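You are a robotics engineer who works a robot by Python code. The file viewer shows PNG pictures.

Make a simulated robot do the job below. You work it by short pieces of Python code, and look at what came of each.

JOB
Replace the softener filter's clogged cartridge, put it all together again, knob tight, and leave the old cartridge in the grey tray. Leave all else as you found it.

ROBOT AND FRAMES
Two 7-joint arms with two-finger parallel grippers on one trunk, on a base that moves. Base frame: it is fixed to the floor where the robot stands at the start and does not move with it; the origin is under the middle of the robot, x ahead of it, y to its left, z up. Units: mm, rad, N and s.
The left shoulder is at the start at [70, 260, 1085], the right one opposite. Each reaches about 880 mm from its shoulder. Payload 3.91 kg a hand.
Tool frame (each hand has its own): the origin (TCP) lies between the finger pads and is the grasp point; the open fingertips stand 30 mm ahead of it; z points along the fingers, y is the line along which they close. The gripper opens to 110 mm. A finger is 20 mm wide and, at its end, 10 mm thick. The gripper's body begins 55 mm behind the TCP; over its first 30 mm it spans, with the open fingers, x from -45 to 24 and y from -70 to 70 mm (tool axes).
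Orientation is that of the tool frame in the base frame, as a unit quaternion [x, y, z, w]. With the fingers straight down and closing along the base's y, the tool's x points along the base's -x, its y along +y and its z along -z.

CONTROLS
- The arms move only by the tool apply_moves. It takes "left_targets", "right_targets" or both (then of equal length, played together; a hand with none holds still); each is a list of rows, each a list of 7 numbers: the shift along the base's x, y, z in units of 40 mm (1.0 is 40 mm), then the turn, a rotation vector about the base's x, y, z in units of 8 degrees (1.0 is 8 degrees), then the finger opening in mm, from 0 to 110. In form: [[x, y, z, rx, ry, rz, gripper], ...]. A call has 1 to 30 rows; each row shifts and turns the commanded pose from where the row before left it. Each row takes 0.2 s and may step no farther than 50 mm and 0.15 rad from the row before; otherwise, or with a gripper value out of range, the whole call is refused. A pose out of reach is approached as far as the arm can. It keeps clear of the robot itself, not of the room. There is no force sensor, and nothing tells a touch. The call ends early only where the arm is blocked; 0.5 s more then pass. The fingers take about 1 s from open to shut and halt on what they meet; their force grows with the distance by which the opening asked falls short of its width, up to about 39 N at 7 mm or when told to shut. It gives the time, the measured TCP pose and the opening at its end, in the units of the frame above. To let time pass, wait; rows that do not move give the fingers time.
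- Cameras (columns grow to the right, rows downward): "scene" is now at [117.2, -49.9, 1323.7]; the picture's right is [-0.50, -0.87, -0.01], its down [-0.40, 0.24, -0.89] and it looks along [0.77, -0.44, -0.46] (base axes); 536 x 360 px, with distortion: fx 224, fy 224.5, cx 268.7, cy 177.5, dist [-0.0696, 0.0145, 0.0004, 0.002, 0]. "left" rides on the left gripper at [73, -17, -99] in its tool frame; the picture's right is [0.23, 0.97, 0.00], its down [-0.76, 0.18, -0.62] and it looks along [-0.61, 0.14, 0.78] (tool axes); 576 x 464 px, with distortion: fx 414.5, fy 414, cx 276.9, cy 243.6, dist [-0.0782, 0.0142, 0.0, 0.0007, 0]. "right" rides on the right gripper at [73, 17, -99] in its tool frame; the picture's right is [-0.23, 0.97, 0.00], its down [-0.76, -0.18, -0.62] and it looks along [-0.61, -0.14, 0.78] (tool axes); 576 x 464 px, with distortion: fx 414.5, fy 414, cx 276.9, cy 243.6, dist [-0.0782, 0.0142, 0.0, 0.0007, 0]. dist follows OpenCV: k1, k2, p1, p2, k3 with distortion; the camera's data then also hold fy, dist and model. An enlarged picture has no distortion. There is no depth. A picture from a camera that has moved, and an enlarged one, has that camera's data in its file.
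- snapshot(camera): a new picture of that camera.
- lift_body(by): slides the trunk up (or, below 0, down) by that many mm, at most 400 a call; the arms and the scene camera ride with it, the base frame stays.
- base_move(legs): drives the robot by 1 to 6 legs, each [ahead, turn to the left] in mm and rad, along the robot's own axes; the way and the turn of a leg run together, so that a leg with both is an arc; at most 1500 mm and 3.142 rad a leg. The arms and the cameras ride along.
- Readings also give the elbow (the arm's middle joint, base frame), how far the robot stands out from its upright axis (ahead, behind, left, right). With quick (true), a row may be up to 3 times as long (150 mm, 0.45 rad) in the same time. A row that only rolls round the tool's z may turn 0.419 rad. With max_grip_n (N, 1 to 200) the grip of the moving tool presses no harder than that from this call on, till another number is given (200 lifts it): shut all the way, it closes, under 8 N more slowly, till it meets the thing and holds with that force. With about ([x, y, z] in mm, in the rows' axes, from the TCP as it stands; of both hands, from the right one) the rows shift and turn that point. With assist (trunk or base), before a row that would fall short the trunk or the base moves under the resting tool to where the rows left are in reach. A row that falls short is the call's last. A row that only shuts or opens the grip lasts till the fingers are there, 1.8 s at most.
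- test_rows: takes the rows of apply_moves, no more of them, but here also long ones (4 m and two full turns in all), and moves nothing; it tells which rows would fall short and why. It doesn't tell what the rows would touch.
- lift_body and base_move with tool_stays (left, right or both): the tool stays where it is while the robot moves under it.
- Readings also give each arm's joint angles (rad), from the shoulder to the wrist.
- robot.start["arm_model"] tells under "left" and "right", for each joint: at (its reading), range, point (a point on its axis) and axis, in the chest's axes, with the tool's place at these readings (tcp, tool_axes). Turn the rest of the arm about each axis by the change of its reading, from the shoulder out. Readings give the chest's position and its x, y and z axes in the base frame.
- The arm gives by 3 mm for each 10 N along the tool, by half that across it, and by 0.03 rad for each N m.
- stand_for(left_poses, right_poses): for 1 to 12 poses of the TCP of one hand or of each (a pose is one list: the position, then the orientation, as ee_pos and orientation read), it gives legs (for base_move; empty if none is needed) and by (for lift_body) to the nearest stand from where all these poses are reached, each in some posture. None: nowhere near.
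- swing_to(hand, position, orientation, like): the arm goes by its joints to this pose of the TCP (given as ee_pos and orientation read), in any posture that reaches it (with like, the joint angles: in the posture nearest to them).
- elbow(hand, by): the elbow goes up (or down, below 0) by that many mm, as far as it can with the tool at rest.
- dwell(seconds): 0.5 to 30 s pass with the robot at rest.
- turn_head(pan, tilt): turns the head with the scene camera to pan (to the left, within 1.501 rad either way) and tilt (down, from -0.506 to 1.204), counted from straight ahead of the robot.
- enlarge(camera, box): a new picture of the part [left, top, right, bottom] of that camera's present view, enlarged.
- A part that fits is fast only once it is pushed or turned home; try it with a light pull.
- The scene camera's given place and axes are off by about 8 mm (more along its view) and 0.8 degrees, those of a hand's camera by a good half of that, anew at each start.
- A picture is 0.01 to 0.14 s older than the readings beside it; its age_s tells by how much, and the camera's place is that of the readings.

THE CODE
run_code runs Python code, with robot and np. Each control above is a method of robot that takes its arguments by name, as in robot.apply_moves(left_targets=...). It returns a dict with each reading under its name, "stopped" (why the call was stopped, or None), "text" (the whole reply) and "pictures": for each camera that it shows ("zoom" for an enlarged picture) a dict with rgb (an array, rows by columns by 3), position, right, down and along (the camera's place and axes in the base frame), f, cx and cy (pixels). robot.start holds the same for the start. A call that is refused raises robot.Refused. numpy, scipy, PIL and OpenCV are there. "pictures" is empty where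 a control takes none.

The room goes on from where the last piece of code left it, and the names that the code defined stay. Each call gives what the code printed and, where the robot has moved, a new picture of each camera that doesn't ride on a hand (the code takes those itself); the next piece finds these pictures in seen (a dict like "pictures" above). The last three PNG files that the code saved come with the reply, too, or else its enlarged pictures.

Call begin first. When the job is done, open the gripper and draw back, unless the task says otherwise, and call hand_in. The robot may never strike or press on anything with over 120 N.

Request:
begin()

```text
The code runs in /workdir/runs/start0.
t: 0.0
left_ee_pos: [455.6, 13.3, 1209.4]
left_orientation: [0.001, 1.0, 0.001, 0.001]
left_grip_width: 109.8
left_joint angles: [2.765, -0.161, -2.414, 1.377, -0.618, 1.349, -3.016]
left_elbow: [229.2, 177.8, 1420.2]
right_ee_pos: [337.5, -472.6, 1184.4]
right_orientation: [0.0, 1.0, 0.0, 0.001]
right_grip_width: 110.2
right_joint angles: [-0.012, 2.562, 0.195, 1.794, -1.422, 0.997, 1.979]
right_elbow: [105.6, -465.8, 1406.4]
trunk travel left (down, up): [-595.0, 345.0]
robot x, y, heading: [3.5, 2.8, -0.003]
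stands out: [500.0, 288.0, 326.0, 542.0]
chest position: [-16.0, 0.2, 1089.6]
chest axes: [[0.9999, 0.0, 0.0153], [0.0, 1.0, -0.0004], [-0.0153, 0.0004, 0.9999]]
head pan, tilt: [-0.524, 0.496]
at 0 s; pictures: scene
```

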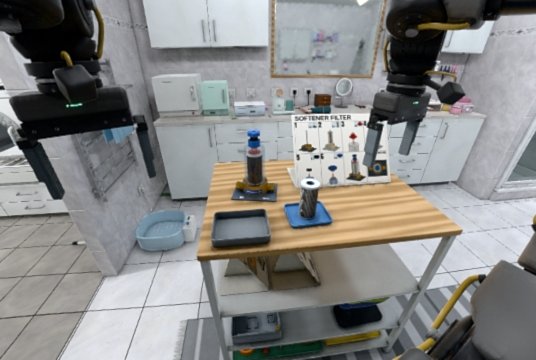

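```python
from PIL import Image
import json
def save(p,name):
    Image.fromarray(np.asarray(p['rgb']).astype(np.uint8)).save(name)
r=robot.enlarge(camera='scene',box=[285,105,400,195]); save(r['pictures']['zoom'],'card.png'); print(r['text'])
r=robot.enlarge(camera='scene',box=[200,120,345,255]); save(r['pictures']['zoom'],'f.png')
print({k:v for k,v in r['pictures']['zoom'].items() if k!='rgb'})
print(robot.start.keys()); print(robot.start['arm_model'])
```

```text
3.87 times; it has an f, cx and cy of its own
{'position': array([ 117.2,  -49.9, 1323.7]), 'right': array([-0.5005, -0.8657, -0.0073]), 'down': array([-0.3976,  0.2373, -0.8863]), 'along': array([ 0.769 , -0.4407, -0.463 ]), 'f': 585.5, 'cx': 258.2, 'cy': 151.8, 'age_s': 0.052}
dict_keys(['stopped', 'text', 't', 'left_ee_pos', 'left_orientation', 'left_grip_width', 'left_joint angles', 'left_elbow', 'right_ee_pos', 'right_orientation', 'right_grip_width', 'right_joint angles', 'right_elbow', 'trunk travel left (down, up)', 'robot x, y, heading', 'stands out', 'chest position', 'chest axes', 'head pan, tilt', 'pictures', 'arm_model'])
{'left': {'at': [2.76408, -0.16057, -2.41362, 1.37672, -0.61837, 1.34827, -3.01593], 'range': [[-1.15192, 2.96706], [-0.40143, 2.56563], [-2.56563, 2.56563], [0.03491, 2.51327], [-1.46608, 1.46608], [-2.00713, 2.00713], [-3.00197, 3.00197]], 'point': [[86.5, 187.3, -4.0], [86.5, 259.7, -3.9], [129.4, 241.5, 99.6], [249.6, 178.7, 329.2], [421.9, 21.0, 312.6], [496.4, 11.5, 293.4], [494.9, 11.6, 238.4]], 'axis': [[0.0, -1.0, -0.0004], [-0.9239, -0.0002, 0.3827], [-0.3778, 0.1602, -0.9119], [0.6604, 0.737, -0.1441], [-0.2455, 0.0305, -0.9689], [0.1268, 0.9919, -0.0009], [0.0274, -0.0026, 0.9996]], 'slides': [False, False, False, False, False, False, False], 'tcp': [491.2, 12.0, 103.5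], 'tool_axes': [[-0.9996, 0.0014, 0.0274], [0.0015, 1.0, 0.0026], [-0.0274, 0.0026, -0.9996]]}, 'right': {'at': [-0.01152, 2.56179, 0.19478, 1.7949, -1.42314, 0.99693, 1.97938], 'range': [[-1.15192, 2.96706], [-0.40143, 2.56563], [-2.56563, 2.56563], [0.03491, 2.51327], [-1.46608, 1.46608], [-2.00713, 2.00713], [-3.00197, 3.00197]], 'point': [[86.5, -188.3, -4.1], [86.5, -260.6, -4.2], [89.1, -322.9, 90.7], [125.5, -463.0, 314.7], [354.4, -413.6, 315.4], [379.0, -473.3, 272.6], [377.3, -473.3, 217.6]], 'axis': [[0.0, -1.0, -0.0004], [-0.9996, 0.0, 0.0268], [0.0224, -0.5482, 0.8361], [-0.1791, 0.8205, 0.5428], [0.2405, -0.4985, 0.8329], [0.9172, 0.3974, -0.027], [-0.0295, 0.0003, -0.9996]], 'slides': [False, False, False, False, False, False, False], 'tcp': [373.4, -473.2, 82.7], 'tool_axes': [[-0.9996, -0.0001, 0.0295], [-0.0001, 1.0, 0.0003], [-0.0295, 0.0003, -0.9996]]}}
at 0 s; pictures: card.png, f.png
```

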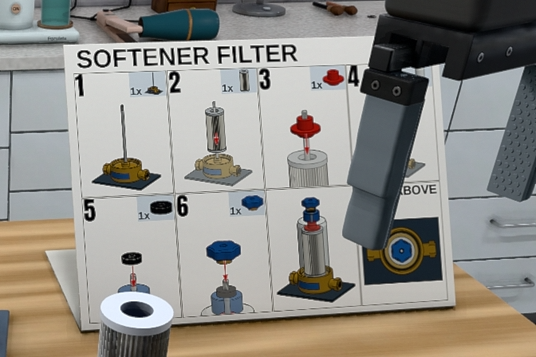

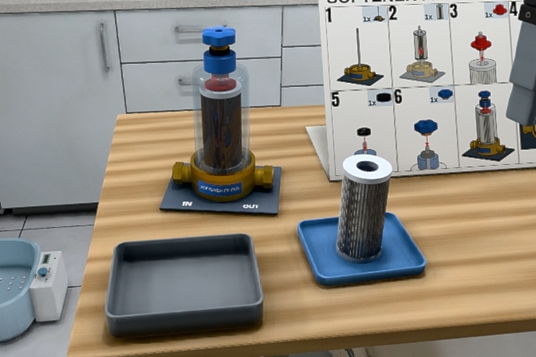

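```python
from scipy.spatial.transform import Rotation as R
import cv2
np.set_printoptions(precision=3,suppress=True)
S={}
def upd(r):
    for k,v in r.items():
        if k not in('pictures','text'): S[k]=v
    return r
upd(robot.start)
def brief(r=None):
    if r is not None: upd(r)
    print('t',S['t'],'stopped',S.get('stopped'))
    for h in('left','right'):
        print(h,np.array(S[h+'_ee_pos']),np.array(S[h+'_orientation']),S[h+'_grip_width'],np.array(S[h+'_joint angles']))
r=robot.snapshot(camera='left'); save(r['pictures']['left'],'l.png'); print(r['text']); print({k:v for k,v in r['pictures']['left'].items() if k!='rgb'})
r=robot.apply_moves(right_targets=[[0,-1,0.6,0,0,0,110]]*4); print(r['text']); upd(r)
r=robot.snapshot(camera='right'); save(r['pictures']['right'],'r.png')
r=robot.enlarge(camera='scene',box=[288,108,396,192]); save(r['pictures']['zoom'],'card.png')
```

```text
taken
{'position': array([ 381.4,   -4.4, 1308.8]), 'right': array([-0.225,  0.974,  0.001]), 'down': array([0.761, 0.175, 0.625]), 'along': array([ 0.608,  0.141, -0.781]), 'f': 414.5, 'cx': 276.9, 'cy': 243.6, 'fy': 414.0, 'dist': array([-0.078,  0.014,  0.   ,  0.001,  0.   ]), 'model': 'radial', 'age_s': 0.032}
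t: 1.4
left_ee_pos: [455.3, 13.1, 1209.2]
left_orientation: [0.001, 1.0, 0.001, 0.002]
left_grip_width: 109.8
left_joint angles: [2.765, -0.159, -2.412, 1.379, -0.62, 1.346, -3.016]
left_elbow: [229.4, 177.6, 1420.4]
right_ee_pos: [339.5, -482.8, 1187.6]
right_orientation: [0.0, 1.0, -0.001, 0.001]
right_grip_width: 110.2
right_joint angles: [-0.017, 2.567, 0.166, 1.761, -1.433, 0.998, 1.929]
right_elbow: [104.4, -462.4, 1407.1]
right hand out of reach, approached as far as the arm can: row 1 (row 1: joint 2, 5 at its end (1 is at the shoulder); short by 35.0 mm and 0.0 rad)
right joints allow a turn about the tool's z of: [1.047, -4.887]
trunk travel left (down, up): [-595.0, 345.0]
robot x, y, heading: [3.5, 2.8, -0.003]
stands out: [499.0, 288.0, 326.0, 552.0]
chest position: [-15.9, 0.1, 1089.6]
chest axes: [[0.9999, 0.0, 0.0152], [0.0, 1.0, -0.0004], [-0.0152, 0.0004, 0.9999]]
head pan, tilt: [-0.524, 0.496]
at 1 s; pictures: scene, l.png, r.png, card.png
```

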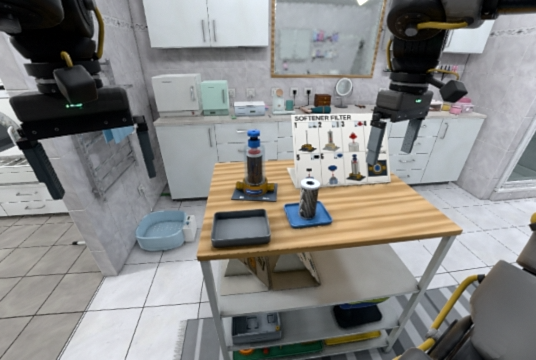

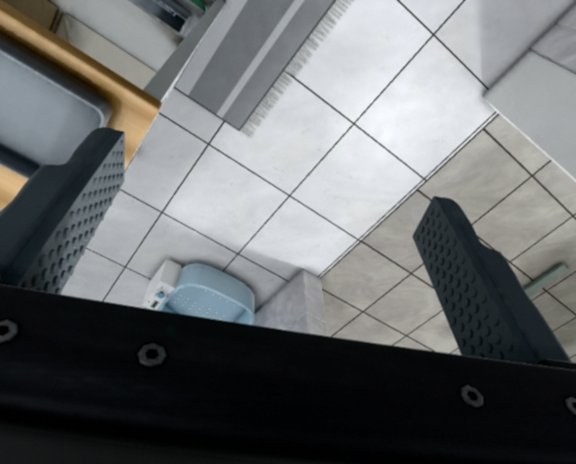

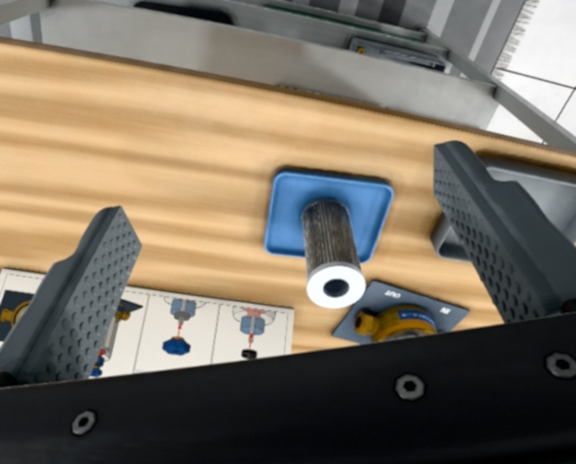

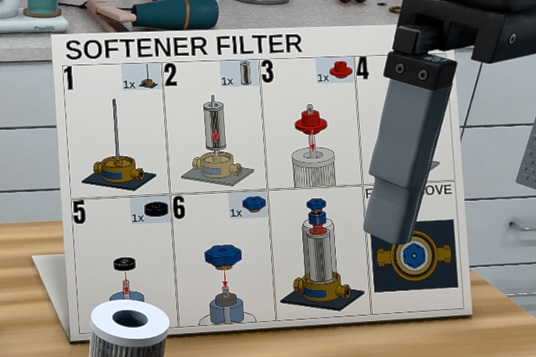

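```python
def ray(p,u,v):
    fx=p['f']; fy=p.get('fy',fx)
    if 'dist' in p:
        K=np.array([[fx,0,p['cx']],[0,fy,p['cy']],[0,0,1.]])
        x,y=cv2.undistortPointsIter(np.array([[[u,v]]],float),K,np.array(p['dist'],float),None,None,(cv2.TERM_CRITERIA_COUNT|cv2.TERM_CRITERIA_EPS,50,1e-9))[0,0]
    else: x,y=(u-p['cx'])/fx,(v-p['cy'])/fy
    d=x*np.array(p['right'])+y*np.array(p['down'])+np.array(p['along'])
    return np.array(p['position'],float),d/np.linalg.norm(d)
def proj(p,X):
    X=np.atleast_2d(np.array(X,float))-np.array(p['position'])
    c=np.stack([X@np.array(p['right']),X@np.array(p['down']),X@np.array(p['along'])],1)
    x=c[:,0]/c[:,2]; y=c[:,1]/c[:,2]
    if 'dist' in p:
        k1,k2,p1,p2,k3=p['dist']; r2=x*x+y*y; g=1+k1*r2+k2*r2**2+k3*r2**3
        x,y=x*g+2*p1*x*y+p2*(r2+2*x*x), y*g+p1*(r2+2*y*y)+2*p2*x*y
    return np.stack([p['f']*x+p['cx'],p.get('fy',p['f'])*y+p['cy']],1).squeeze()
def tri(*obs):
    A=np.zeros((3,3));b=np.zeros(3);rs=[]
    for p,u,v in obs:
        o,d=ray(p,u,v);M=np.eye(3)-np.outer(d,d);A+=M;b+=M@o;rs.append((o,M))
    X=np.linalg.solve(A,b)
    return X,np.array([np.linalg.norm(M@(X-o)) for o,M in rs])
def onz(p,u,v,z):
    o,d=ray(p,u,v);return o+d*(z-o[2])/d[2]
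def snap(c,name=None):
    p=robot.snapshot(camera=c)['pictures'][c]
    if name: save(p,name)
    return p
def zoom(c,box,name=None):
    p=robot.enlarge(camera=c,box=[int(b) for b in box])['pictures']['zoom']
    if name: save(p,name)
    return p
ps=snap('scene');pr=snap('right')
print('cart top',tri((ps,310,183),(pr,336,287)))
print('blue tray corners',tri((ps,285,205),(pr,365,262)),tri((ps,292,225),(pr,393,185)),tri((ps,332,221),(pr,274,170)))
for n,uv in dict(fl=(197,258),fr=(462,232),bl=(215,163),filt=(255,193),gray=(241,228)).items(): print(n,onz(ps,*uv,850))
```

```text
cart top (array([ 587.94 , -473.721,  974.745]), array([4.866, 4.866]))
blue tray corners (array([ 662.745, -431.604,  861.787]), array([4.273, 4.273])) (array([ 549.089, -385.61 ,  866.705]), array([8.665, 8.665])) (array([ 506.439, -518.846,  855.634]), array([11.373, 11.373]))
fl [592.996 -93.433 850.   ]
fr [ 264.55  -842.064  850.   ]
bl [1191.388 -340.214  850.   ]
filt [ 815.49  -385.723  850.   ]
gray [ 647.384 -249.735  850.   ]
at 1 s; pictures: none, as the robot has not moved
```

```python
ims=[]
for pan,tilt in [(-1.3,0.9),(-0.4,1.1),(0.6,0.9)]:
    r=robot.turn_head(pan=pan,tilt=tilt); upd(r)
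    p=snap('scene'); ims.append(p)
for i,p in enumerate(ims): save(p,f'a{i}.png')
print(r['text'])
```

```text
t: 6.2
left_ee_pos: [455.4, 13.6, 1209.0]
left_orientation: [0.001, 1.0, 0.001, 0.002]
left_grip_width: 109.8
left_joint angles: [2.765, -0.159, -2.412, 1.381, -0.62, 1.344, -3.016]
left_elbow: [229.4, 177.6, 1420.4]
right_ee_pos: [338.5, -482.9, 1186.4]
right_orientation: [0.0, 1.0, -0.001, 0.001]
right_grip_width: 110.2
right_joint angles: [-0.019, 2.567, 0.166, 1.759, -1.433, 0.998, 1.927]
right_elbow: [108.2, -460.1, 1405.7]
trunk travel left (down, up): [-595.0, 345.0]
robot x, y, heading: [3.5, 2.8, -0.003]
stands out: [499.0, 288.0, 326.0, 553.0]
chest position: [-16.0, 0.1, 1089.6]
chest axes: [[0.9999, 0.0, 0.0153], [0.0, 1.0, -0.0004], [-0.0153, 0.0004, 0.9999]]
head pan, tilt: [0.6, 0.901]
at 6 s; pictures: scene, a0.png, a1.png, a2.png
```

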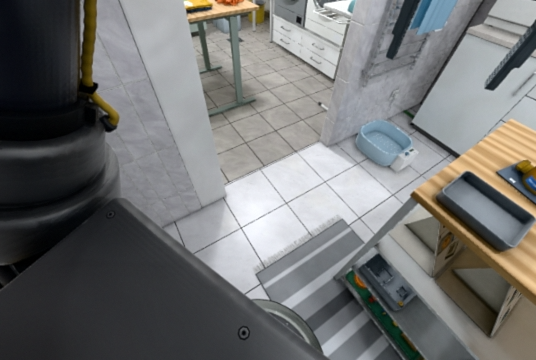

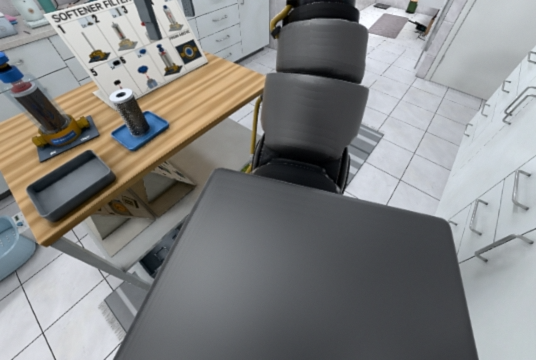

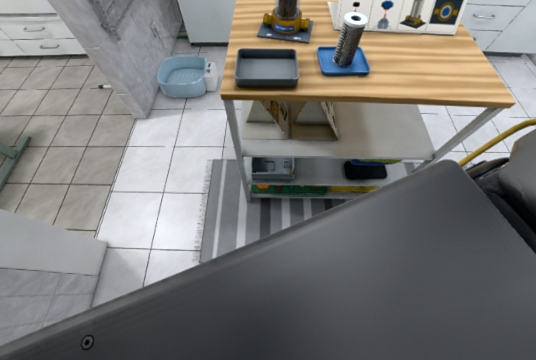

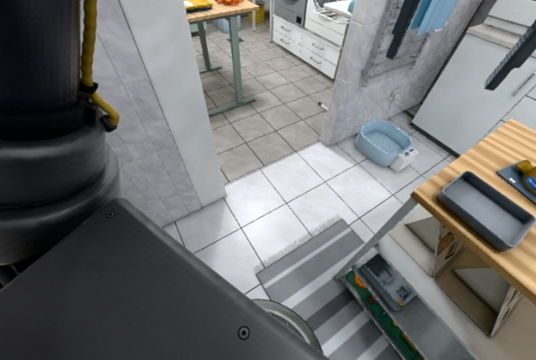

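```python
upd(robot.turn_head(pan=0,tilt=0.55))
r=robot.lift_body(by=100); upd(r)
r=robot.base_move(legs=[[0,-0.41],[130,0]]); upd(r); print(r['text'])
ps=snap('scene')
```

```text
t: 12.5
left_ee_pos: [538.3, -222.6, 1309.8]
left_orientation: [0.207, 0.978, 0.001, 0.004]
left_grip_width: 109.8
left_joint angles: [2.763, -0.164, -2.419, 1.372, -0.614, 1.349, -3.016]
left_elbow: [398.2, 21.2, 1520.5]
right_ee_pos: [233.9, -631.0, 1287.9]
right_orientation: [0.205, 0.979, -0.001, 0.003]
right_grip_width: 110.2
right_joint angles: [-0.024, 2.566, 0.171, 1.752, -1.438, 0.995, 1.923]
right_elbow: [32.2, -519.2, 1507.2]
trunk travel left (down, up): [-695.0, 245.0]
robot x, y, heading: [117.4, -54.8, -0.415]
stands out: [497.0, 288.0, 325.0, 554.0]
chest position: [100.6, -45.4, 1187.0]
chest axes: [[0.9152, -0.4026, 0.0171], [0.4027, 0.9154, 0.0003], [-0.0158, 0.0067, 0.9999]]
head pan, tilt: [-0.002, 0.552]
at 12 s; pictures: scene
```

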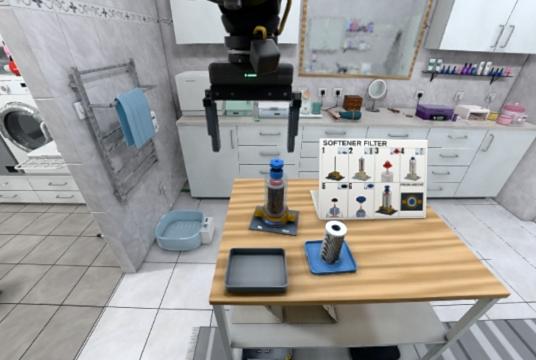

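```python
zc=zoom('scene',[316,136,432,222],'card.png')
zc2=zoom('scene',[370,146,432,190],'card2.png')
zf=zoom('scene',[225,150,325,240],'f.png')
```

```text
at 12 s; pictures: card.png, card2.png, f.png
```

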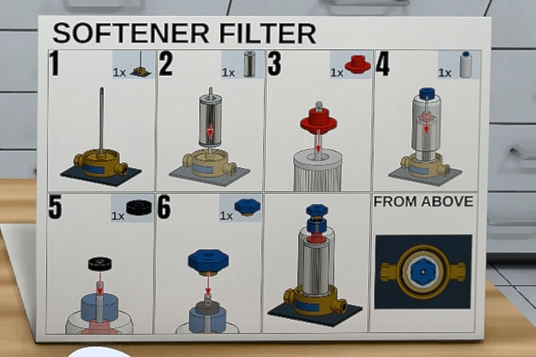

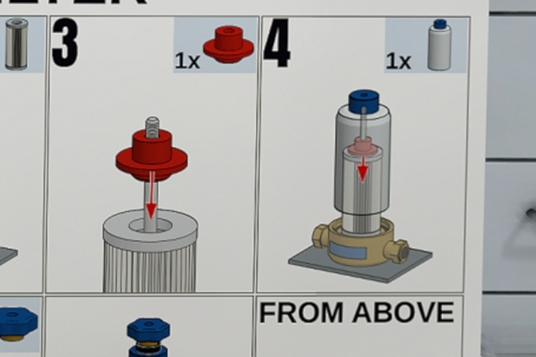

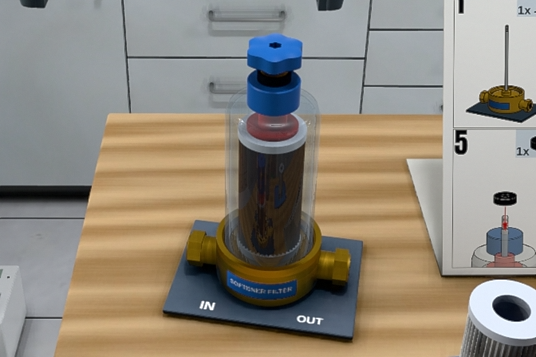

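```python
pl=snap('left','l.png'); pr=snap('right','r.png')
AM=robot.start['arm_model']
def fk_chest(h,q):
    m=AM[h]; Rm=np.eye(3); t=np.zeros(3); pts=[]; axs=[]
    for i in range(7):
        a=np.array(m['axis'][i]);a=a/np.linalg.norm(a);p=np.array(m['point'][i])
        pts.append(Rm@p+t); axs.append(Rm@a)
        Ri=R.from_rotvec(a*(q[i]-m['at'][i])).as_matrix()
        t=Rm@(p-Ri@p)+t; Rm=Rm@Ri
    T=np.array(m['tool_axes']).T
    return Rm@np.array(m['tcp'])+t,Rm@T,np.array(pts),np.array(axs)
def chest(): return np.array(S['chest position']),np.array(S['chest axes']).T
def fk(h,q,ch=None):
    c,C=ch or chest(); p,M,pts,ax=fk_chest(h,q)
    return c+C@p,C@M,c+pts@C.T,ax@C.T
for h in('left','right'):
    p,M,pts,ax=fk(h,S[h+'_joint angles']); print(p,S[h+'_ee_pos'],R.from_matrix(M).as_quat(),S[h+'_orientation']); print(pts)
    print(np.linalg.norm(np.diff(np.vstack([pts,p]),axis=0),axis=1))
def ik(h,P,M,q0,ch=None,it=100):
    rg=np.array(AM[h]['range']); q=np.clip(np.array(q0,float),rg[:,0],rg[:,1])
    for k in range(it):
        p,Mq,pts,ax=fk(h,q,ch)
        e=np.r_[(P-p)/300,R.from_matrix(M@Mq.T).as_rotvec()]
        if np.linalg.norm(e)<1e-3: return q,True
        J=np.vstack([np.cross(ax,p-pts).T/300,ax.T])
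        free=np.ones(7,bool)
        for _ in range(3):
            Jf=J*free; dq=Jf.T@np.linalg.solve(Jf@Jf.T+1e-3*np.eye(6),e)
            bad=((q<=rg[:,0]+1e-6)&(dq<0))|((q>=rg[:,1]-1e-6)&(dq>0))
            if not bad.any(): break
            free&=~bad
        dq*=min(1,0.4/max(1e-9,np.abs(dq).max()))
        q=np.clip(q+dq,rg[:,0],rg[:,1])
    return q,False
```

```text
[ 554.756 -232.255 1298.911] [538.3, -222.6, 1309.8] [ 0.206  0.978  0.003 -0.003] [0.207, 0.978, 0.001, 0.004]
[[ 255.254   91.203 1184.536]
 [ 284.408  157.478 1184.657]
 [ 314.632  123.852 1288.772]
 [ 395.673   18.701 1520.036]
 [ 491.088 -194.722 1506.586]
 [ 555.808 -233.544 1488.884]
 [ 555.491 -233.214 1433.863]]
[ 72.405 113.508 266.66  234.167  77.519  55.023 134.957]
[ 249.18  -639.522 1278.399] [233.9, -631.0, 1287.9] [ 0.205  0.979  0.001 -0.005] [0.205, 0.979, -0.001, 0.003]
[[ 104.001 -252.622 1184.323]
 [  74.887 -318.806 1184.201]
 [  51.93  -376.359 1279.36 ]
 [  28.116 -518.633 1503.684]
 [ 255.197 -575.374 1510.706]
 [ 250.84  -640.119 1468.382]
 [ 250.277 -639.938 1413.357]]
[ 72.305 113.554 266.703 234.169  77.474  55.029 134.963]
at 12 s; pictures: l.png, r.png
```

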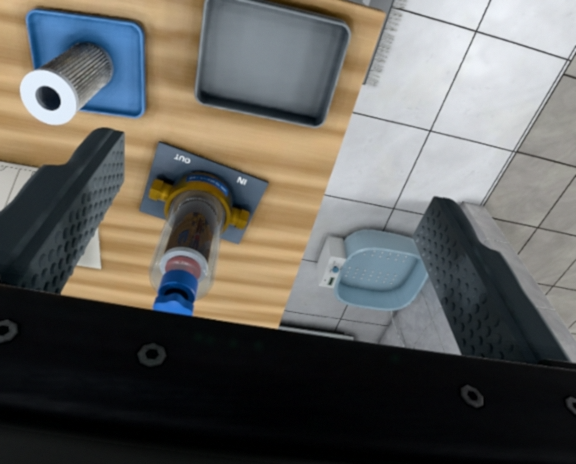

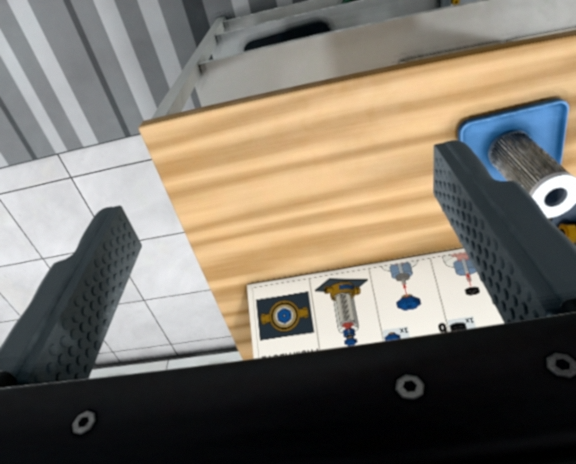

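```python
c0=np.array(robot.start['chest position']);C0=np.array(robot.start['chest axes']).T
def fk(h,q,ch=None):
    c,C=ch or chest(); p,M,pts,ax=fk_chest(h,q)
    o=c0-np.array([0,0,1089.7])
    p=o+C0@p;M=C0@M;pts=o+pts@C0.T;ax=ax@C0.T
    return c+C@p,C@M,c+pts@C.T,ax@C.T
for h in('left','right'):
    p,M,pts,ax=fk(h,S[h+'_joint angles']); print(p,S[h+'_ee_pos'],R.from_matrix(M).as_quat(),S[h+'_orientation'])
HD=-0.415
A_=np.array([np.cos(HD),np.sin(HD),0]);L_=np.array([-np.sin(HD),np.cos(HD),0]);Z_=np.array([0,0,1.])
TM=np.stack([A_,L_,Z_],1)
def T(X): return np.array(X)@TM
def B(X): return TM@np.array(X,float)
def show(n,*o):
    X,e=tri(*o); print(n,X,'T',T(X),e); return X
show('cart top',(ps,336,228),(pl,48,97),(pr,556,196))
show('cart top hands',(pl,48,97),(pr,556,196))
show('knob',(zf,274,45),(pl,175,303))
show('plate FL',(zf,163,313),(pl,269,182))
show('plate FR',(zf,353,337),(pl,159,142))
show('table FR',(ps,510,293),(pr,139,125))
show('table FL',(ps,209,300),(pl,388,10))
show('card BR',(zc,483,341),(pr,247,285))
for n,uv in dict(g1=(205,0),g2=(353,22),g3=(322,126),g4=(196,100),b1=(145,15),b2=(145,118),b3=(26,8),edgeL=(280,327),cardfoot=(101,268)).items(): print(n,T(onz(pl,*uv,860)))
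print(T([117.4,-54.8,0]))
```

```text
[ 538.599 -224.886 1306.034] [538.3, -222.6, 1309.8] [0.206 0.978 0.001 0.004] [0.207, 0.978, 0.001, 0.004]
[ 233.312 -632.287 1283.952] [233.9, -631.0, 1287.9] [ 0.205  0.979 -0.001  0.003] [0.205, 0.979, -0.001, 0.003]
cart top [ 571.164 -469.429  983.595] T [ 711.95  -199.295  983.595] [12.574 11.044  4.833]
cart top hands [ 562.803 -474.014  989.323] T [ 706.147 -206.861  989.323] [3.713 3.713]
knob [ 726.975 -351.262 1144.386] T [ 806.892  -28.337 1144.386] [6.349 6.349]
plate FL [ 764.456 -272.073  890.489] T [809.263  59.243 890.489] [7.595 7.595]
plate FR [ 669.751 -400.787  900.168] T [774.493 -96.73  900.168] [8.125 8.125]
table FR [ 258.857 -895.227  810.277] T [ 597.831 -714.868  810.277] [14.826 14.826]
table FL [567.781 -98.646 894.268] T [559.358 138.651 894.268] [5.698 5.698]
card BR [ 599.499 -976.557  810.479] T [ 942.349 -651.951  810.479] [4.973 4.973]
g1 [601.403 -71.528 860.   ]
g2 [585.318 105.721 860.   ]
g3 [722.287 107.542 860.   ]
g4 [724.315 -67.641 860.   ]
b1 [ 632.574 -140.21   860.   ]
b2 [ 764.622 -134.065  860.   ]
b3 [ 652.675 -283.831  860.   ]
edgeL [1153.38   149.316  860.   ]
cardfoot [1068.363 -203.955  860.   ]
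[129.529  -2.814   0.   ]
at 12 s; pictures: none, as the robot has not moved
```

```python
G={'left':110,'right':110}
def pose(h): return np.array(S[h+'_ee_pos'],float),R.from_quat(S[h+'_orientation']).as_matrix()
def mkrows(h,P=None,M=None,g=None,step=40,astep=0.13,start=None):
    p0,M0=start or pose(h)
    d=np.zeros(3) if P is None else np.array(P,float)-p0
    w=np.zeros(3) if M is None else R.from_matrix(M@M0.T).as_rotvec()
    n=max(1,int(np.ceil(max(np.linalg.norm(d)/step,np.linalg.norm(w)/astep))))
    return [list(d/n/40)+list(w/n/np.radians(8))+[G[h] if g is None else g]]*n
def rows(h,rs,**k):
    for i in range(0,len(rs),30):
        r=robot.apply_moves(**{h+'_targets':[[float(x) for x in a] for a in rs[i:i+30]]},**k); upd(r)
        ex=[l for l in r['text'].split('\n') if any(w in l for w in('reach','block','stop','short','back'))]
        if r['stopped'] or ex: print('!!',r['stopped'],ex); break
    return r
def move(h,P=None,M=None,g=None,step=40,astep=0.13,**k):
    if g is not None: G[h]=g
    return rows(h,mkrows(h,P,M,g,step,astep),**k)
def rot(ax,a): return R.from_rotvec(np.array(ax,float)/np.linalg.norm(ax)*a).as_matrix()
DOWN=np.array([[-1,0,0],[0,1,0],[0,0,-1.]])
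def down(yaw=0): return rot(Z_,HD+yaw)@DOWN
def st(h):
    p,M=pose(h); print(h,'T',T(p),'z_T',T(M[:,2]),'x_T',T(M[:,0]),'g',S[h+'_grip_width'],'q',np.array(S[h+'_joint angles']),'chest',S['chest position'],'t',S['t'])
r=move('left',B([520,60,1290]),rot(L_,0.55)@down()); st('left'); print(r['text'])
pl2=snap('left','l.png')
```

```text
left T [ 524.56    59.443 1286.2  ] z_T [-0.523  0.001 -0.852] x_T [-0.852  0.004  0.523] g 109.8 q [ 2.637 -0.01  -2.435  1.473 -0.335  1.717 -2.773] chest [102.9, -45.3, 1186.4] t 14.8
t: 14.8
left_ee_pos: [504.0, -157.1, 1286.2]
left_orientation: [0.2, 0.941, 0.056, -0.266]
left_grip_width: 109.8
left_joint angles: [2.637, -0.01, -2.435, 1.473, -0.335, 1.717, -2.773]
left_elbow: [462.6, 54.0, 1507.3]
right_ee_pos: [236.1, -630.9, 1286.2]
right_orientation: [0.205, 0.979, -0.001, 0.003]
right_grip_width: 110.2
right_joint angles: [-0.024, 2.564, 0.173, 1.754, -1.436, 0.993, 1.927]
right_elbow: [31.5, -519.0, 1504.6]
left joints allow a turn about the tool's z of: [1.222, -5.585]
trunk travel left (down, up): [-695.0, 245.0]
robot x, y, heading: [117.5, -54.8, -0.415]
stands out: [556.0, 288.0, 328.0, 554.0]
chest position: [102.9, -45.3, 1186.4]
chest axes: [[0.9152, -0.4026, 0.0156], [0.4026, 0.9154, 0.0002], [-0.0143, 0.006, 0.9999]]
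head pan, tilt: [-0.002, 0.552]
at 15 s; pictures: scene, l.png
```

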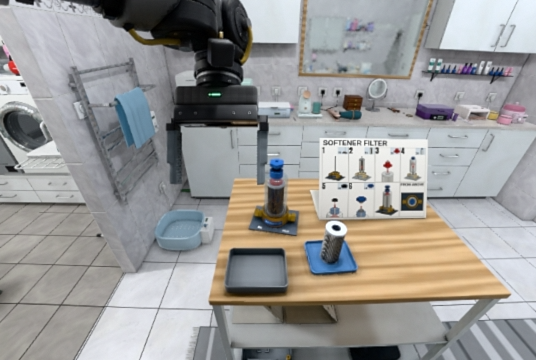

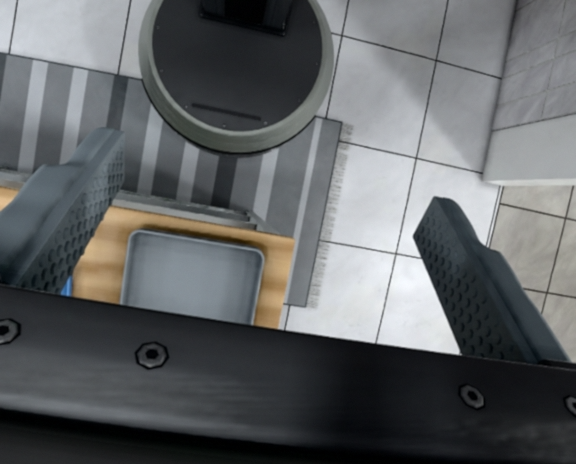

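```python
print(T(onz(pl2,293,238,860)),T(onz(pl2,120,208,860)),T(onz(pl2,228,153,100)),T(onz(pl2,255,215,200)),T(onz(pl2,265,228,0)))
def chest_for(a,l,hd,z):
    Cm=rot(Z_,HD+hd)@rot([0,1,0],-0.0153)
    return B([a,l,0])+Cm@np.array([0,0,z]),Cm
def margin(h,q):
    rg=np.array(AM[h]['range']); return np.minimum(q-rg[:,0],rg[:,1]-q)
rng=np.random.default_rng(0)
def sols(h,P,M,ch=None,n=30):
    rg=np.array(AM[h]['range']);out=[]
    for i in range(n):
        q,ok=ik(h,P,M,rng.uniform(rg[:,0],rg[:,1]),ch,60)
        if ok: out.append((margin(h,q)[:6].min(),q,fk(h,q,ch)[2][3]))
    out.sort(key=lambda x:-x[0]);return out
import time;t0=time.time()
for zc_ in (1190,1400):
  ch=chest_for(225,-3,0,zc_)
  for P in ([830,-20,960],[830,-20,1130],[830,-20,1330],[680,-400,900]):
    o=sols('right',B(P),down(),ch,16)
    print(zc_,P,len(o))
    for m,q,e in o[:3]: print('   ',round(m,2),q,T(e))
print(time.time()-t0)
```

```text
[564.531 138.485 860.   ] [566.61  -90.672 860.   ] [409.086  21.842 100.   ] [577.119 132.332 200.   ] [624.741 189.492   0.   ]
1190 [830, -20, 960] 0
1190 [830, -20, 1130] 3
    0.11 [ 2.163 -0.289 -2.447  0.857 -1.113  1.108  2.711] [ 584.056 -136.254 1372.587]
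    0.09 [ 2.128 -0.31  -2.419  0.766 -1.254  1.099  2.581] [ 587.612 -128.142 1360.471]
    0.04 [ 2.077 -0.359 -2.437  0.614 -1.421  1.123  2.398] [ 590.223 -111.415 1340.668]
1190 [830, -20, 1330] 0
1190 [680, -400, 900] 9
    0.27 [ 1.95   0.89  -2.294  1.92  -1.106  0.095  2.534] [ 521.955 -542.764 1267.904]
    0.14 [ 2.023 -0.105  2.427  1.95   0.682  0.179  2.994] [ 625.852 -243.895 1337.883]
    0.12 [ 2.033 -0.093  2.447  1.952  0.657  0.183  2.988] [ 624.63  -247.803 1341.145]
1400 [830, -20, 960] 9
    0.1 [ 0.75  -0.301 -0.309  0.828  0.097 -1.639  0.331] [ 543.954 -142.163 1159.874]
    0.08 [ 0.76  -0.324 -0.339  0.795  0.351 -1.626  0.114] [ 544.073 -133.254 1164.761]
    0.08 [ 0.76  -0.324 -0.34   0.795  0.355 -1.626  0.11 ] [ 544.033 -133.083 1164.81 ]
1400 [830, -20, 1130] 3
    0.1 [ 1.66  -0.187 -1.946  0.754 -1.37   0.357  2.529] [ 639.842 -164.48  1425.287]
    0.08 [ 1.653 -0.188 -1.924  0.739 -1.386  0.338  2.513] [ 639.845 -163.926 1423.142]
    0.0 [ 1.613 -0.194 -1.801  0.663 -1.466  0.225  2.433] [ 639.57  -160.831 1412.351]
1400 [830, -20, 1330] 0
1400 [680, -400, 900] 9
    0.52 [ 1.259  0.825 -1.967  1.516 -0.945 -0.167  2.249] [ 536.537 -521.952 1305.693]
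    0.42 [ 1.16   0.846 -1.782  1.498 -1.041 -0.222  2.191] [ 524.314 -526.609 1286.864]
    0.4 [ 1.134  0.85  -1.734  1.493 -1.065 -0.237  2.177] [ 521.253 -527.401 1282.008]
2.2002034187316895
at 15 s; pictures: none, as the robot has not moved
```

```python
def ikm(h,P,M,q0,ch=None,n=15):
    rg=np.array(AM[h]['range']);q,ok=ik(h,P,M,q0,ch)
    if not ok: return q,False
    for k in range(n):
        p,Mq,pts,ax=fk(h,q,ch);J=np.vstack([np.cross(ax,p-pts).T/300,ax.T])
        nv=np.linalg.svd(J)[2][-1]
        def cost(q): return np.exp(-4*margin(h,q)[:6]).sum()
        best=q
        for s in(0.12,-0.12):
            q2,ok2=ik(h,P,M,q+s*nv,ch,10)
            if ok2 and cost(q2)<cost(best): best=q2
        if best is q: break
        q=best
    return q,True
key=[[830,-20,985],[830,-20,1130],[830,-20,1330],[660,20,1000],[706,-207,1000],[680,-380,1100],[680,-380,890],[800,-400,890]]
t0=time.time()
for a,l,hd in[(225,-3,0.5),(225,100,0.3),(225,150,0.0),(235,200,0.2)]:
  for zc_ in(1190,1290,1400):
    ch=chest_for(a,l,hd,zc_)
    o=sols('right',B(key[1]),down(hd),ch,14)
    seen_=[]
    for m,q,e in o:
        q,ok=ikm('right',B(key[1]),down(hd),q,ch)
        if any(np.abs(q-s)[:6].max()<0.5 for s in seen_): continue
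        seen_.append(q);ms=[];qq=q
        for P in key:
            qq,ok=ikm('right',B(P),down(hd),qq,ch); ms.append(margin('right',qq)[:6].min() if ok else -1)
        print((a,l,hd,zc_),q.round(2),np.round(ms,2))
print(time.time()-t0)
```

```text
(225, -3, 0.5, 1190) [ 2.36  0.51 -2.3   1.65 -1.25  0.66  2.56] [ 0.32  0.2  -1.   -1.    0.08 -1.   -1.    0.01]
(225, -3, 0.5, 1290) [ 2.22 -0.33  2.38  1.77  0.91  0.51 -2.92] [ 0.06  0.06  0.18 -1.   -1.   -1.   -1.   -1.  ]
(225, -3, 0.5, 1290) [-0.98  2.57  0.89  1.74 -1.17  0.44  2.65] [-1.    0.   -1.   -1.    0.15  0.18  0.4   0.36]
(225, -3, 0.5, 1400) [ 1.89  0.61 -2.18  1.71 -1.12  0.21  2.64] [ 0.43  0.33  0.19 -1.    0.34  0.24  0.67  0.65]
(225, -3, 0.5, 1400) [ 1.98 -0.35  2.36  1.74  0.88  0.29 -2.91] [ 0.06  0.06  0.07 -1.   -1.   -1.   -1.   -1.  ]
(225, 100, 0.3, 1190) [ 2.36 -0.31  2.37  1.59  1.06  0.75 -2.74] [ 0.05  0.09 -1.   -1.   -1.   -1.   -1.   -1.  ]
(225, 100, 0.3, 1190) [ 2.33  0.45 -2.3   1.56 -1.25  0.68  2.53] [ 0.31  0.19 -1.   -1.    0.1  -1.    0.14  0.14]
(225, 100, 0.3, 1290) [ 2.12  0.53 -2.23  1.64 -1.19  0.45  2.62] [ 0.33  0.26  0.07 -1.    0.2  -1.    0.37  0.36]
(225, 100, 0.3, 1290) [ 2.18 -0.35  2.35  1.68  0.98  0.53 -2.82] [ 0.04  0.05  0.12 -1.   -1.   -1.   -1.   -1.  ]
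(225, 100, 0.3, 1290) [-1.13  2.57  1.14  1.61 -1.38  0.37  2.55] [-1.    0.   -1.   -1.    0.3   0.42  0.36  0.36]
(225, 100, 0.3, 1400) [ 1.88  0.55 -2.19  1.62 -1.11  0.25  2.62] [ 0.43  0.34  0.21 -1.    0.33  0.11  0.65  0.57]
(225, 100, 0.3, 1400) [ 1.96 -0.35  2.37  1.66  0.89  0.33 -2.84] [ 0.06  0.05  0.08 -1.   -1.   -1.   -1.    0.37]
(225, 150, 0.0, 1290) [ 2.04  0.16 -2.26  1.28 -1.13  0.62  2.66] [ 0.35  0.32 -1.   -1.    0.29  0.09  0.39  0.38]
(225, 150, 0.0, 1400) [ 1.8   0.19 -2.16  1.24 -1.13  0.4   2.64] [0.39 0.36 0.21 0.01 0.4  0.22 0.54 0.  ]
(235, 200, 0.2, 1190) [ 2.36  0.51 -2.38  1.55 -1.24  0.69  2.45] [ 0.26  0.19 -1.   -1.    0.01 -1.    0.01  0.17]
(235, 200, 0.2, 1290) [ 2.16 -0.29  2.28  1.67  1.    0.52 -2.89] [ 0.11  0.11  0.19 -1.   -1.   -1.   -1.    0.26]
(235, 200, 0.2, 1290) [ 2.15  0.59 -2.28  1.64 -1.19  0.46  2.53] [ 0.34  0.26  0.06 -1.    0.17 -1.    0.36  0.39]
(235, 200, 0.2, 1290) [-0.97  2.57  0.8   1.65 -1.14  0.48  2.55] [-1.    0.   -1.   -1.    0.37  0.42  0.2  -1.  ]
(235, 200, 0.2, 1400) [ 1.87  0.64 -2.18  1.61 -1.15  0.24  2.52] [0.42 0.3  0.21 0.35 0.36 0.01 0.63 0.39]
5.583047389984131
at 15 s; pictures: none, as the robot has not moved
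```

```python
import copy
rg7=copy.deepcopy(AM['right']['range'][6]); AM['right']['range'][6]=[-10,10]
qs=np.array([1.88,0.55,-2.19,1.62,-1.11,0.25,2.62])
for a,l,hd in[(225,-3,0.5),(225,-3,0.7),(225,100,0.3),(225,100,0.5),(225,150,0.0),(225,200,0.2),(225,200,0.0)]:
  for zc_ in(1350,1420):
        ch=chest_for(a,l,hd,zc_);ms=[];w=[]
        for P in key:
            qq,ok=ikm('right',B(P),down(hd),qs,ch,25); mm=margin('right',qq)[:6];ms.append(mm.min() if ok else -1);w.append(mm.argmin()+1)
        print((a,l,hd,zc_),np.round(ms,2),np.array(w))
AM['right']['range'][6]=rg7
```

```text
(225, -3, 0.5, 1350) [0.36 0.29 0.18 0.37 0.24 0.2  0.54 0.52] [5 5 3 4 4 4 4 5]
(225, -3, 0.5, 1420) [0.41 0.31 0.25 0.4  0.38 0.27 0.72 0.66] [5 5 5 5 5 4 4 5]
(225, -3, 0.7, 1350) [0.32 0.23 0.08 0.19 0.12 0.17 0.49 0.87] [5 5 5 4 4 4 4 4]
(225, -3, 0.7, 1420) [0.4  0.29 0.15 0.34 0.28 0.24 0.68 0.95] [5 5 5 4 4 4 4 5]
(225, 100, 0.3, 1350) [0.36 0.29 0.17 0.36 0.27 0.49 0.55 0.48] [5 5 3 4 5 4 5 5]
(225, 100, 0.3, 1420) [0.4  0.32 0.26 0.4  0.4  0.23 0.7  0.63] [5 5 5 5 5 5 5 5]
(225, 100, 0.5, 1350) [0.38 0.25 0.08 0.18 0.17 0.41 0.73 0.6 ] [5 5 5 4 5 2 4 5]
(225, 100, 0.5, 1420) [0.4  0.3  0.17 0.33 0.4  0.49 0.91 0.75] [5 5 5 4 5 4 4 5]
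(225, 150, 0.0, 1350) [0.39 0.35 0.13 0.39 0.34 0.14 0.48 0.31] [5 3 3 5 5 5 5 3]
(225, 150, 0.0, 1420) [ 0.42  0.37  0.27  0.39  0.4   0.26  0.58 -1.  ] [5 5 3 5 5 5 5 3]
(225, 200, 0.2, 1350) [ 0.37  0.29  0.14  0.34  0.25 -1.    0.52  0.46] [5 5 5 5 5 3 5 3]
(225, 200, 0.2, 1420) [0.42 0.32 0.17 0.37 0.39 0.1  0.67 0.14] [5 5 5 5 5 5 5 3]
(225, 200, 0.0, 1350) [ 0.4   0.29  0.1   0.4   0.35  0.14  0.46 -1.  ] [5 5 3 5 5 5 5 3]
(225, 200, 0.0, 1420) [ 0.38  0.37  0.23  0.41  0.43  0.22  0.56 -1.  ] [5 3 3 5 5 5 5 3]
at 15 s; pictures: none, as the robot has not moved
```

```python
print(T(onz(pl2,487,180,0)))
upd(robot.lift_body(by=225))
r=upd(robot.base_move(legs=[[95,0],[0,0.45]])); print(r['text'])
print(T(list(S['robot x, y, heading'][:2])+[0]))
upd(robot.turn_head(pan=-0.55,tilt=0.85))
```

```text
[300.689 959.493   0.   ]
t: 21.3
left_ee_pos: [599.8, -18.8, 1510.6]
left_orientation: [-0.019, 0.962, -0.004, -0.273]
left_grip_width: 109.8
left_joint angles: [2.63, -0.007, -2.445, 1.459, -0.274, 1.726, -2.714]
left_elbow: [475.5, 156.0, 1725.3]
right_ee_pos: [562.4, -563.3, 1511.1]
right_orientation: [-0.018, 1.0, 0.0, 0.002]
right_grip_width: 110.2
right_joint angles: [-0.035, 2.567, 0.176, 1.74, -1.442, 0.997, 1.92]
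right_elbow: [332.9, -547.1, 1727.6]
trunk travel left (down, up): [-918.0, 22.0]
robot x, y, heading: [207.1, -94.0, 0.032]
stands out: [558.0, 288.0, 328.0, 554.0]
chest position: [185.4, -92.8, 1411.5]
chest axes: [[0.9993, 0.0351, 0.0153], [-0.0351, 0.9994, 0.0002], [-0.0153, -0.0008, 0.9999]]
head pan, tilt: [-0.002, 0.552]
[227.42  -2.52   0.  ]
at 23 s; pictures: scene
```

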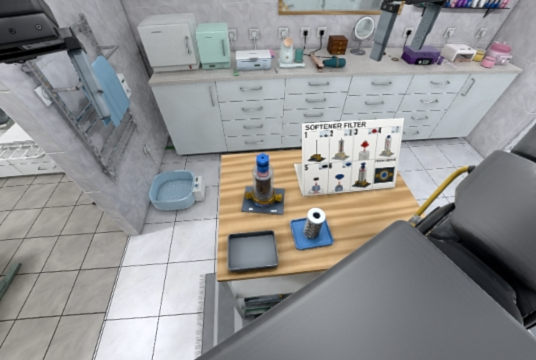

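```python
YAW=0.6
P=B([720,-100,1380]);M=down(YAW)
q,ok=ikm('right',P,M,qs,None,25);print(q,ok,margin('right',q))
def quat(M): return [float(x) for x in R.from_matrix(M).as_quat()]
def swing(h,P,M,q=None):
    k={} if q is None else dict(like=[float(x) for x in q])
    r=upd(robot.swing_to(hand=h,position=[float(x) for x in P],orientation=quat(M),**k)); 
    if r['stopped']: print('!!',r['text'])
    return r
r=swing('right',P,M,q); st('right')
pr=snap('right','r.png')
def toolM(z,xhint):
    z=np.array(z,float);z/=np.linalg.norm(z);x=np.array(xhint,float);x=x-z*(x@z);x/=np.linalg.norm(x);return np.stack([x,np.cross(z,x),z],1)
for nm,zt,xh in[('camup',[0.5,-0.86,0.1],[0,0,1]),('camdown',[0.5*.75,-0.86*.75,-0.66],[0,0,-1])]:
    M=toolM(B(zt),B(xh));P=B([690,230,1200])-M@np.array([73,-17,-99])
    o=sols('left',P,M,None,20);print(nm,T(P))
    for m,q,e in o[:4]: print('   ',round(m,2),q,T(e))
```

```text
[ 2.565  0.696 -2.186  2.105 -1.293  0.681  2.688] True [0.402 1.097 0.38  0.408 0.173 1.327 0.314]
Traceback (most recent call last):
  File "code14", line 11, in <module>
    r=swing('right',P,M,q); st('right')
  File "code14", line 8, in swing
    r=upd(robot.swing_to(hand=h,position=[float(x) for x in P],orientation=quat(M),**k));
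          ~~~~~~~~~~~~~~^^^^^^^^^^^^^^^^^^^^^^^^^^^^^^^^^^^^^^^^^^^^^^^^^^^^^^^^^^^^^^^
Refused: it found no way there; nothing moved
at 23 s; pictures: scene
```

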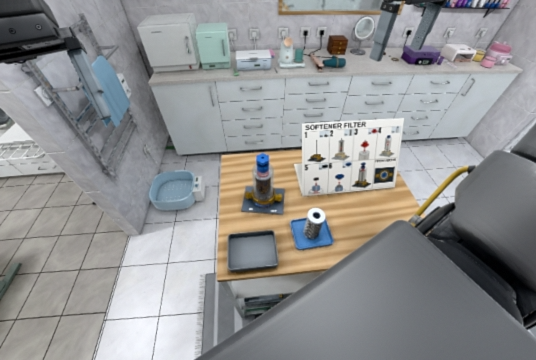

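```python
q0=np.array(S['right_joint angles']);q1=ikm('right',B([760,-200,1330]),down(0.8),qs,None,25)[0];print(q1)
for s in np.linspace(0,1,11):
    p,M,pts,ax=fk('right',q0+(q1-q0)*s);print(round(s,1),T(p),T(M[:,2]),T(pts[3]))
```

```text
[ 2.575  0.936 -2.348  2.086 -1.405  0.523  2.188]
0.0 [ 741.954 -288.247 1507.53 ] [ 0.005  0.002 -1.   ] [ 503.782 -380.136 1729.206]
0.1 [ 719.251 -373.563 1480.398] [ 0.043  0.159 -0.986] [ 461.981 -461.376 1686.817]
0.2 [ 701.08  -419.008 1423.08 ] [ 0.046  0.325 -0.945] [ 440.083 -523.461 1622.241]
0.3 [ 695.609 -421.093 1356.042] [ 0.01   0.475 -0.88 ] [ 443.159 -562.068 1549.071]
0.4 [ 701.645 -386.97  1298.483] [-0.063  0.582 -0.81 ] [ 470.601 -576.318 1482.279]
0.5 [ 712.63  -331.145 1261.501] [-0.159  0.627 -0.763] [ 516.3   -568.741 1435.11 ]
0.6 [ 722.426 -270.478 1246.558] [-0.25   0.599 -0.761] [ 570.039 -544.572 1416.494]
0.7 [ 729.349 -219.601 1249.004] [-0.299  0.505 -0.81 ] [ 619.67  -510.572 1429.523]
0.8 [ 736.224 -188.333 1263.829] [-0.275  0.362 -0.891] [ 653.511 -473.699 1471.231]
0.9 [ 746.668 -181.446 1289.889] [-0.168  0.188 -0.968] [ 662.414 -439.893 1533.53 ]
1.0 [ 759.998 -200.    1329.999] [-0. -0. -1.] [ 641.15  -413.212 1604.921]
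at 23 s; pictures: none, as the robot has not moved
```

```python
qm=q0+(q1-q0)*0.55;p,M,_,_=fk('right',qm)
r=swing('right',p,M,qm); st('right')
r=swing('right',B([760,-200,1330]),down(0.8),q1); st('right')
pr=snap('right','r.png')
def toolM(z,xhint):
    z=np.array(z,float);z/=np.linalg.norm(z);x=np.array(xhint,float);x=x-z*(x@z);x/=np.linalg.norm(x);return np.stack([x,np.cross(z,x),z],1)
for nm,zt,xh in[('camup',[0.5,-0.86,0.1],[0,0,1]),('camdown',[0.5*.75,-0.86*.75,-0.66],[0,0,-1])]:
    M=toolM(B(zt),B(xh));P=B([690,230,1200])-M@np.array([73,-17,-99])
    o=sols('left',P,M,None,20);print(nm,T(P))
    for m,q,e in o[:4]: print('   ',round(m,2),q,T(e))
```

```text
right T [ 717.371 -300.796 1249.9  ] z_T [-0.209  0.619 -0.757] x_T [-0.94  -0.341 -0.02 ] g 110.2 q [ 1.316  1.672 -1.148  1.934 -1.398  0.735  2.068] chest [184.9, -92.8, 1411.5] t 25.8
right T [ 759.455 -200.625 1330.8  ] z_T [ 0.003  0.002 -1.   ] x_T [-0.696 -0.718 -0.004] g 110.2 q [ 2.567  0.944 -2.342  2.089 -1.405  0.511  2.187] chest [184.9, -92.7, 1411.8] t 29.4
camup [ 728.483  129.986 1137.268]
    0.72 [ 0.91   0.323 -1.476  1.44   0.04   0.451 -2.172] [ 384.502  465.221 1190.921]
    0.72 [ 0.994  0.322 -1.653  1.435  0.225  0.441 -2.063] [ 397.667  471.135 1211.734]
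    0.33 [ 1.247  0.206 -2.238  1.364  0.823  0.306 -1.707] [ 450.744  455.744 1278.109]
    0.29 [ 0.506 -0.054 -0.289  1.278 -1.18   0.11  -2.897] [ 362.441  321.307 1097.781]
camdown [ 766.277  132.626 1189.082]
    0.57 [ 1.381  0.169 -1.414  1.435 -0.856  0.046  1.277] [ 478.689  446.966 1349.417]
    0.3 [ 1.188  0.094 -1.025  1.366 -1.17  -0.144  1.083] [ 476.972  419.321 1288.996]
    0.2 [ 1.861  0.019 -2.364  1.508  0.077  0.223  1.843] [ 494.574  401.498 1503.072]
    0.19 [ 1.125  0.05  -0.881  1.336 -1.277 -0.234  1.018] [ 476.992  403.46  1269.983]
at 29 s; pictures: scene, r.png
```

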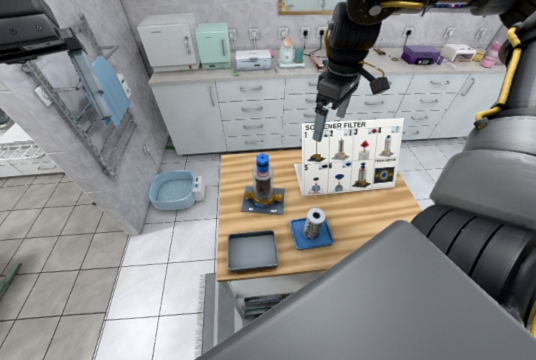

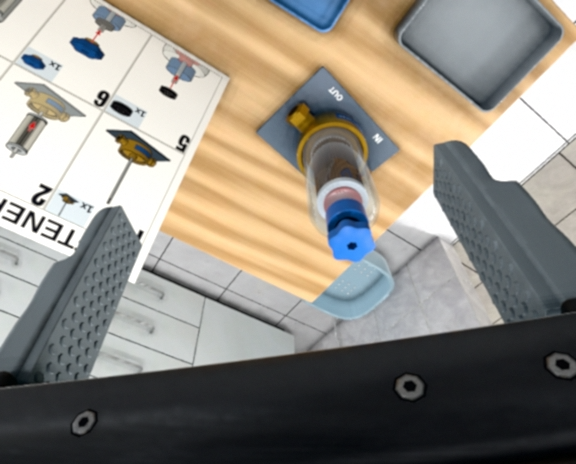

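```python
Ml=toolM(B([0.55,-0.83,0.15]),Z_);Pl=B([690,200,1170])
ql,ok=ikm('left',Pl,Ml,[0.95,0.32,-1.55,1.44,0.1,0.45,-2.1]);print(ql,ok)
q0=np.array(S['left_joint angles'])
for s in np.linspace(0,1,6):
    p,M,pts,ax=fk('left',q0+(ql-q0)*s);print(round(s,1),T(p),T(M[:,2]),T(pts[3]))
try:
    r=swing('left',Pl,Ml,ql); st('left')
except Exception as e: print(e)
pl=snap('left','l.png')
```

```text
[ 0.809  0.516 -1.274  1.643 -0.064  0.435 -2.208] True
0.0 [ 555.465  225.341 1508.651] [-0.47  -0.226 -0.853] [ 346.64   321.001 1732.28 ]
0.2 [ 593.016  180.374 1406.361] [-0.491 -0.48  -0.727] [ 420.698  395.267 1644.279]
0.4 [ 614.44   132.021 1340.527] [-0.426 -0.762 -0.487] [ 458.471  453.453 1527.27 ]
0.6 [ 640.735  110.308 1299.46 ] [-0.216 -0.961 -0.174] [ 453.068  492.017 1398.84 ]
0.8 [ 673.461  133.348 1251.607] [ 0.139 -0.987  0.083] [ 404.508  510.543 1278.286]
1.0 [ 689.999  200.    1170.   ] [ 0.546 -0.824  0.149] [ 319.961  511.861 1183.401]
left T [ 689.511  200.197 1171.   ] z_T [ 0.545 -0.825  0.148] x_T [-0.081  0.124  0.989] g 109.8 q [ 0.794  0.508 -1.244  1.634 -0.096  0.443 -2.225] chest [184.9, -92.5, 1411.3] t 34.1
at 34 s; pictures: scene, l.png
```

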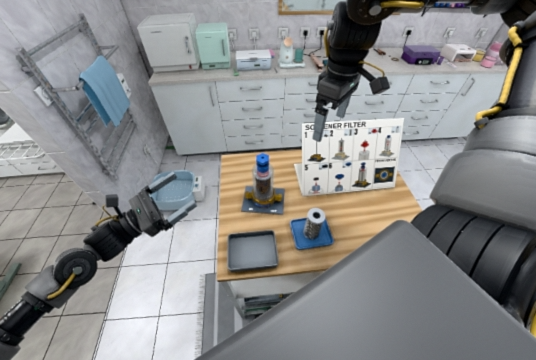

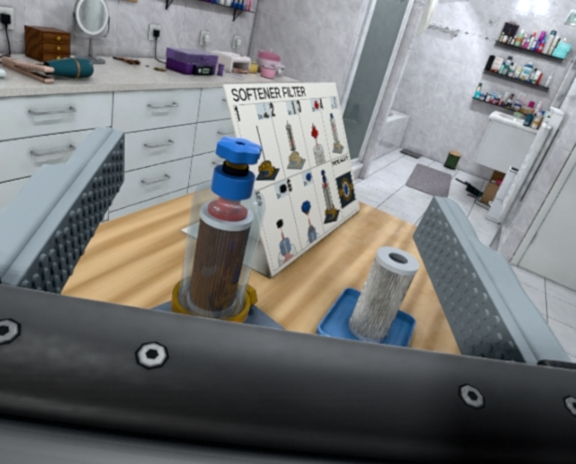

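```python
show('knob',(pr,352,245),(pl,241,143))
V=[]
def view(h):
    p=snap(h);p['tcp']=pose(h);p['h']=h;V.append(p);return p
view('right');view('left')
for Pt,yw,tl in[([760,-120,1260],0.5,0),([720,-60,1260],0.1,0),([800,-200,1240],1.3,0),([820,-30,1270],0.5,0),([820,-30,1270],1.5,0),([820,-30,1270],2.5,0),([820,-30,1270],3.5,0)]:
    move('right',B(Pt),down(yw));st('right');view('right')
def sheet(ps,name,cols=3,sc=0.6):
    ims=[cv2.resize(np.asarray(p['rgb'] if isinstance(p,dict) else p).astype(np.uint8),None,fx=sc,fy=sc,interpolation=cv2.INTER_AREA) for p in ps]
    H=max(i.shape[0] for i in ims);W=max(i.shape[1] for i in ims);rw=(len(ims)+cols-1)//cols
    o=np.zeros((H*rw,W*cols,3),np.uint8)
    for k,i in enumerate(ims): o[k//cols*H:k//cols*H+i.shape[0],k%cols*W:k%cols*W+i.shape[1]]=i
    Image.fromarray(o).save(name)
sheet(V,'sheet.png',3,0.7)
```

```text
knob [ 776.732 -388.927 1109.325] T [ 867.611  -42.743 1109.325] [4.746 4.746]
right T [ 760.133 -119.572 1259.6  ] z_T [-0.006  0.004 -1.   ] x_T [-0.878 -0.479  0.004] g 110.2 q [ 2.29   0.785 -2.267  2.096 -1.203  0.367  2.723] chest [184.1, -93.7, 1410.8] t 35.4
!! None ['right hand out of reach, approached as far as the arm can: row 2 (row 2: joint 7 at its end (1 is at the shoulder); short by 9.0 mm and 0.052 rad)']
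right T [ 745.112  -98.871 1258.6  ] z_T [ 0.002  0.001 -1.   ] x_T [-0.939 -0.344 -0.002] g 110.2 q [ 2.126  0.801 -1.993  2.131 -1.367  0.328  2.951] chest [183.6, -93.4, 1412.1] t 37.2
right T [ 800.534 -198.371 1240.1  ] z_T [ 0.006 -0.005 -1.   ] x_T [-0.27  -0.963  0.003] g 110.2 q [ 2.251  0.984 -2.26   1.979 -1.354  0.293  1.621] chest [185.1, -92.8, 1411.1] t 39.8
right T [ 819.855  -28.677 1270.5  ] z_T [-0.004  0.003 -1.   ] x_T [-0.876 -0.482  0.002] g 110.2 q [ 2.119  0.567 -2.121  1.712 -1.278  0.436  2.597] chest [185.0, -91.1, 1410.5] t 41.7
right T [ 820.482  -32.334 1270.4  ] z_T [-0.003  0.002 -1.   ] x_T [-0.074 -0.997 -0.002] g 110.2 q [ 2.173  0.545 -2.215  1.726 -1.197  0.469  1.623] chest [184.7, -92.5, 1409.6] t 43.9
right T [ 819.62  -28.89 1268.8 ] z_T [ 0.008 -0.003 -1.   ] x_T [ 0.802 -0.597  0.008] g 110.2 q [ 2.185  0.527 -2.25   1.737 -1.161  0.468  0.639] chest [185.4, -92.4, 1412.0] t 45.9
right T [ 820.02  -30.79 1271.1 ] z_T [-0.    -0.004 -1.   ] x_T [ 0.936  0.353 -0.002] g 110.2 q [ 2.178  0.532 -2.229  1.726 -1.185  0.473 -0.374] chest [186.0, -92.5, 1411.1] t 48.0
at 48 s; pictures: scene, sheet.png
```

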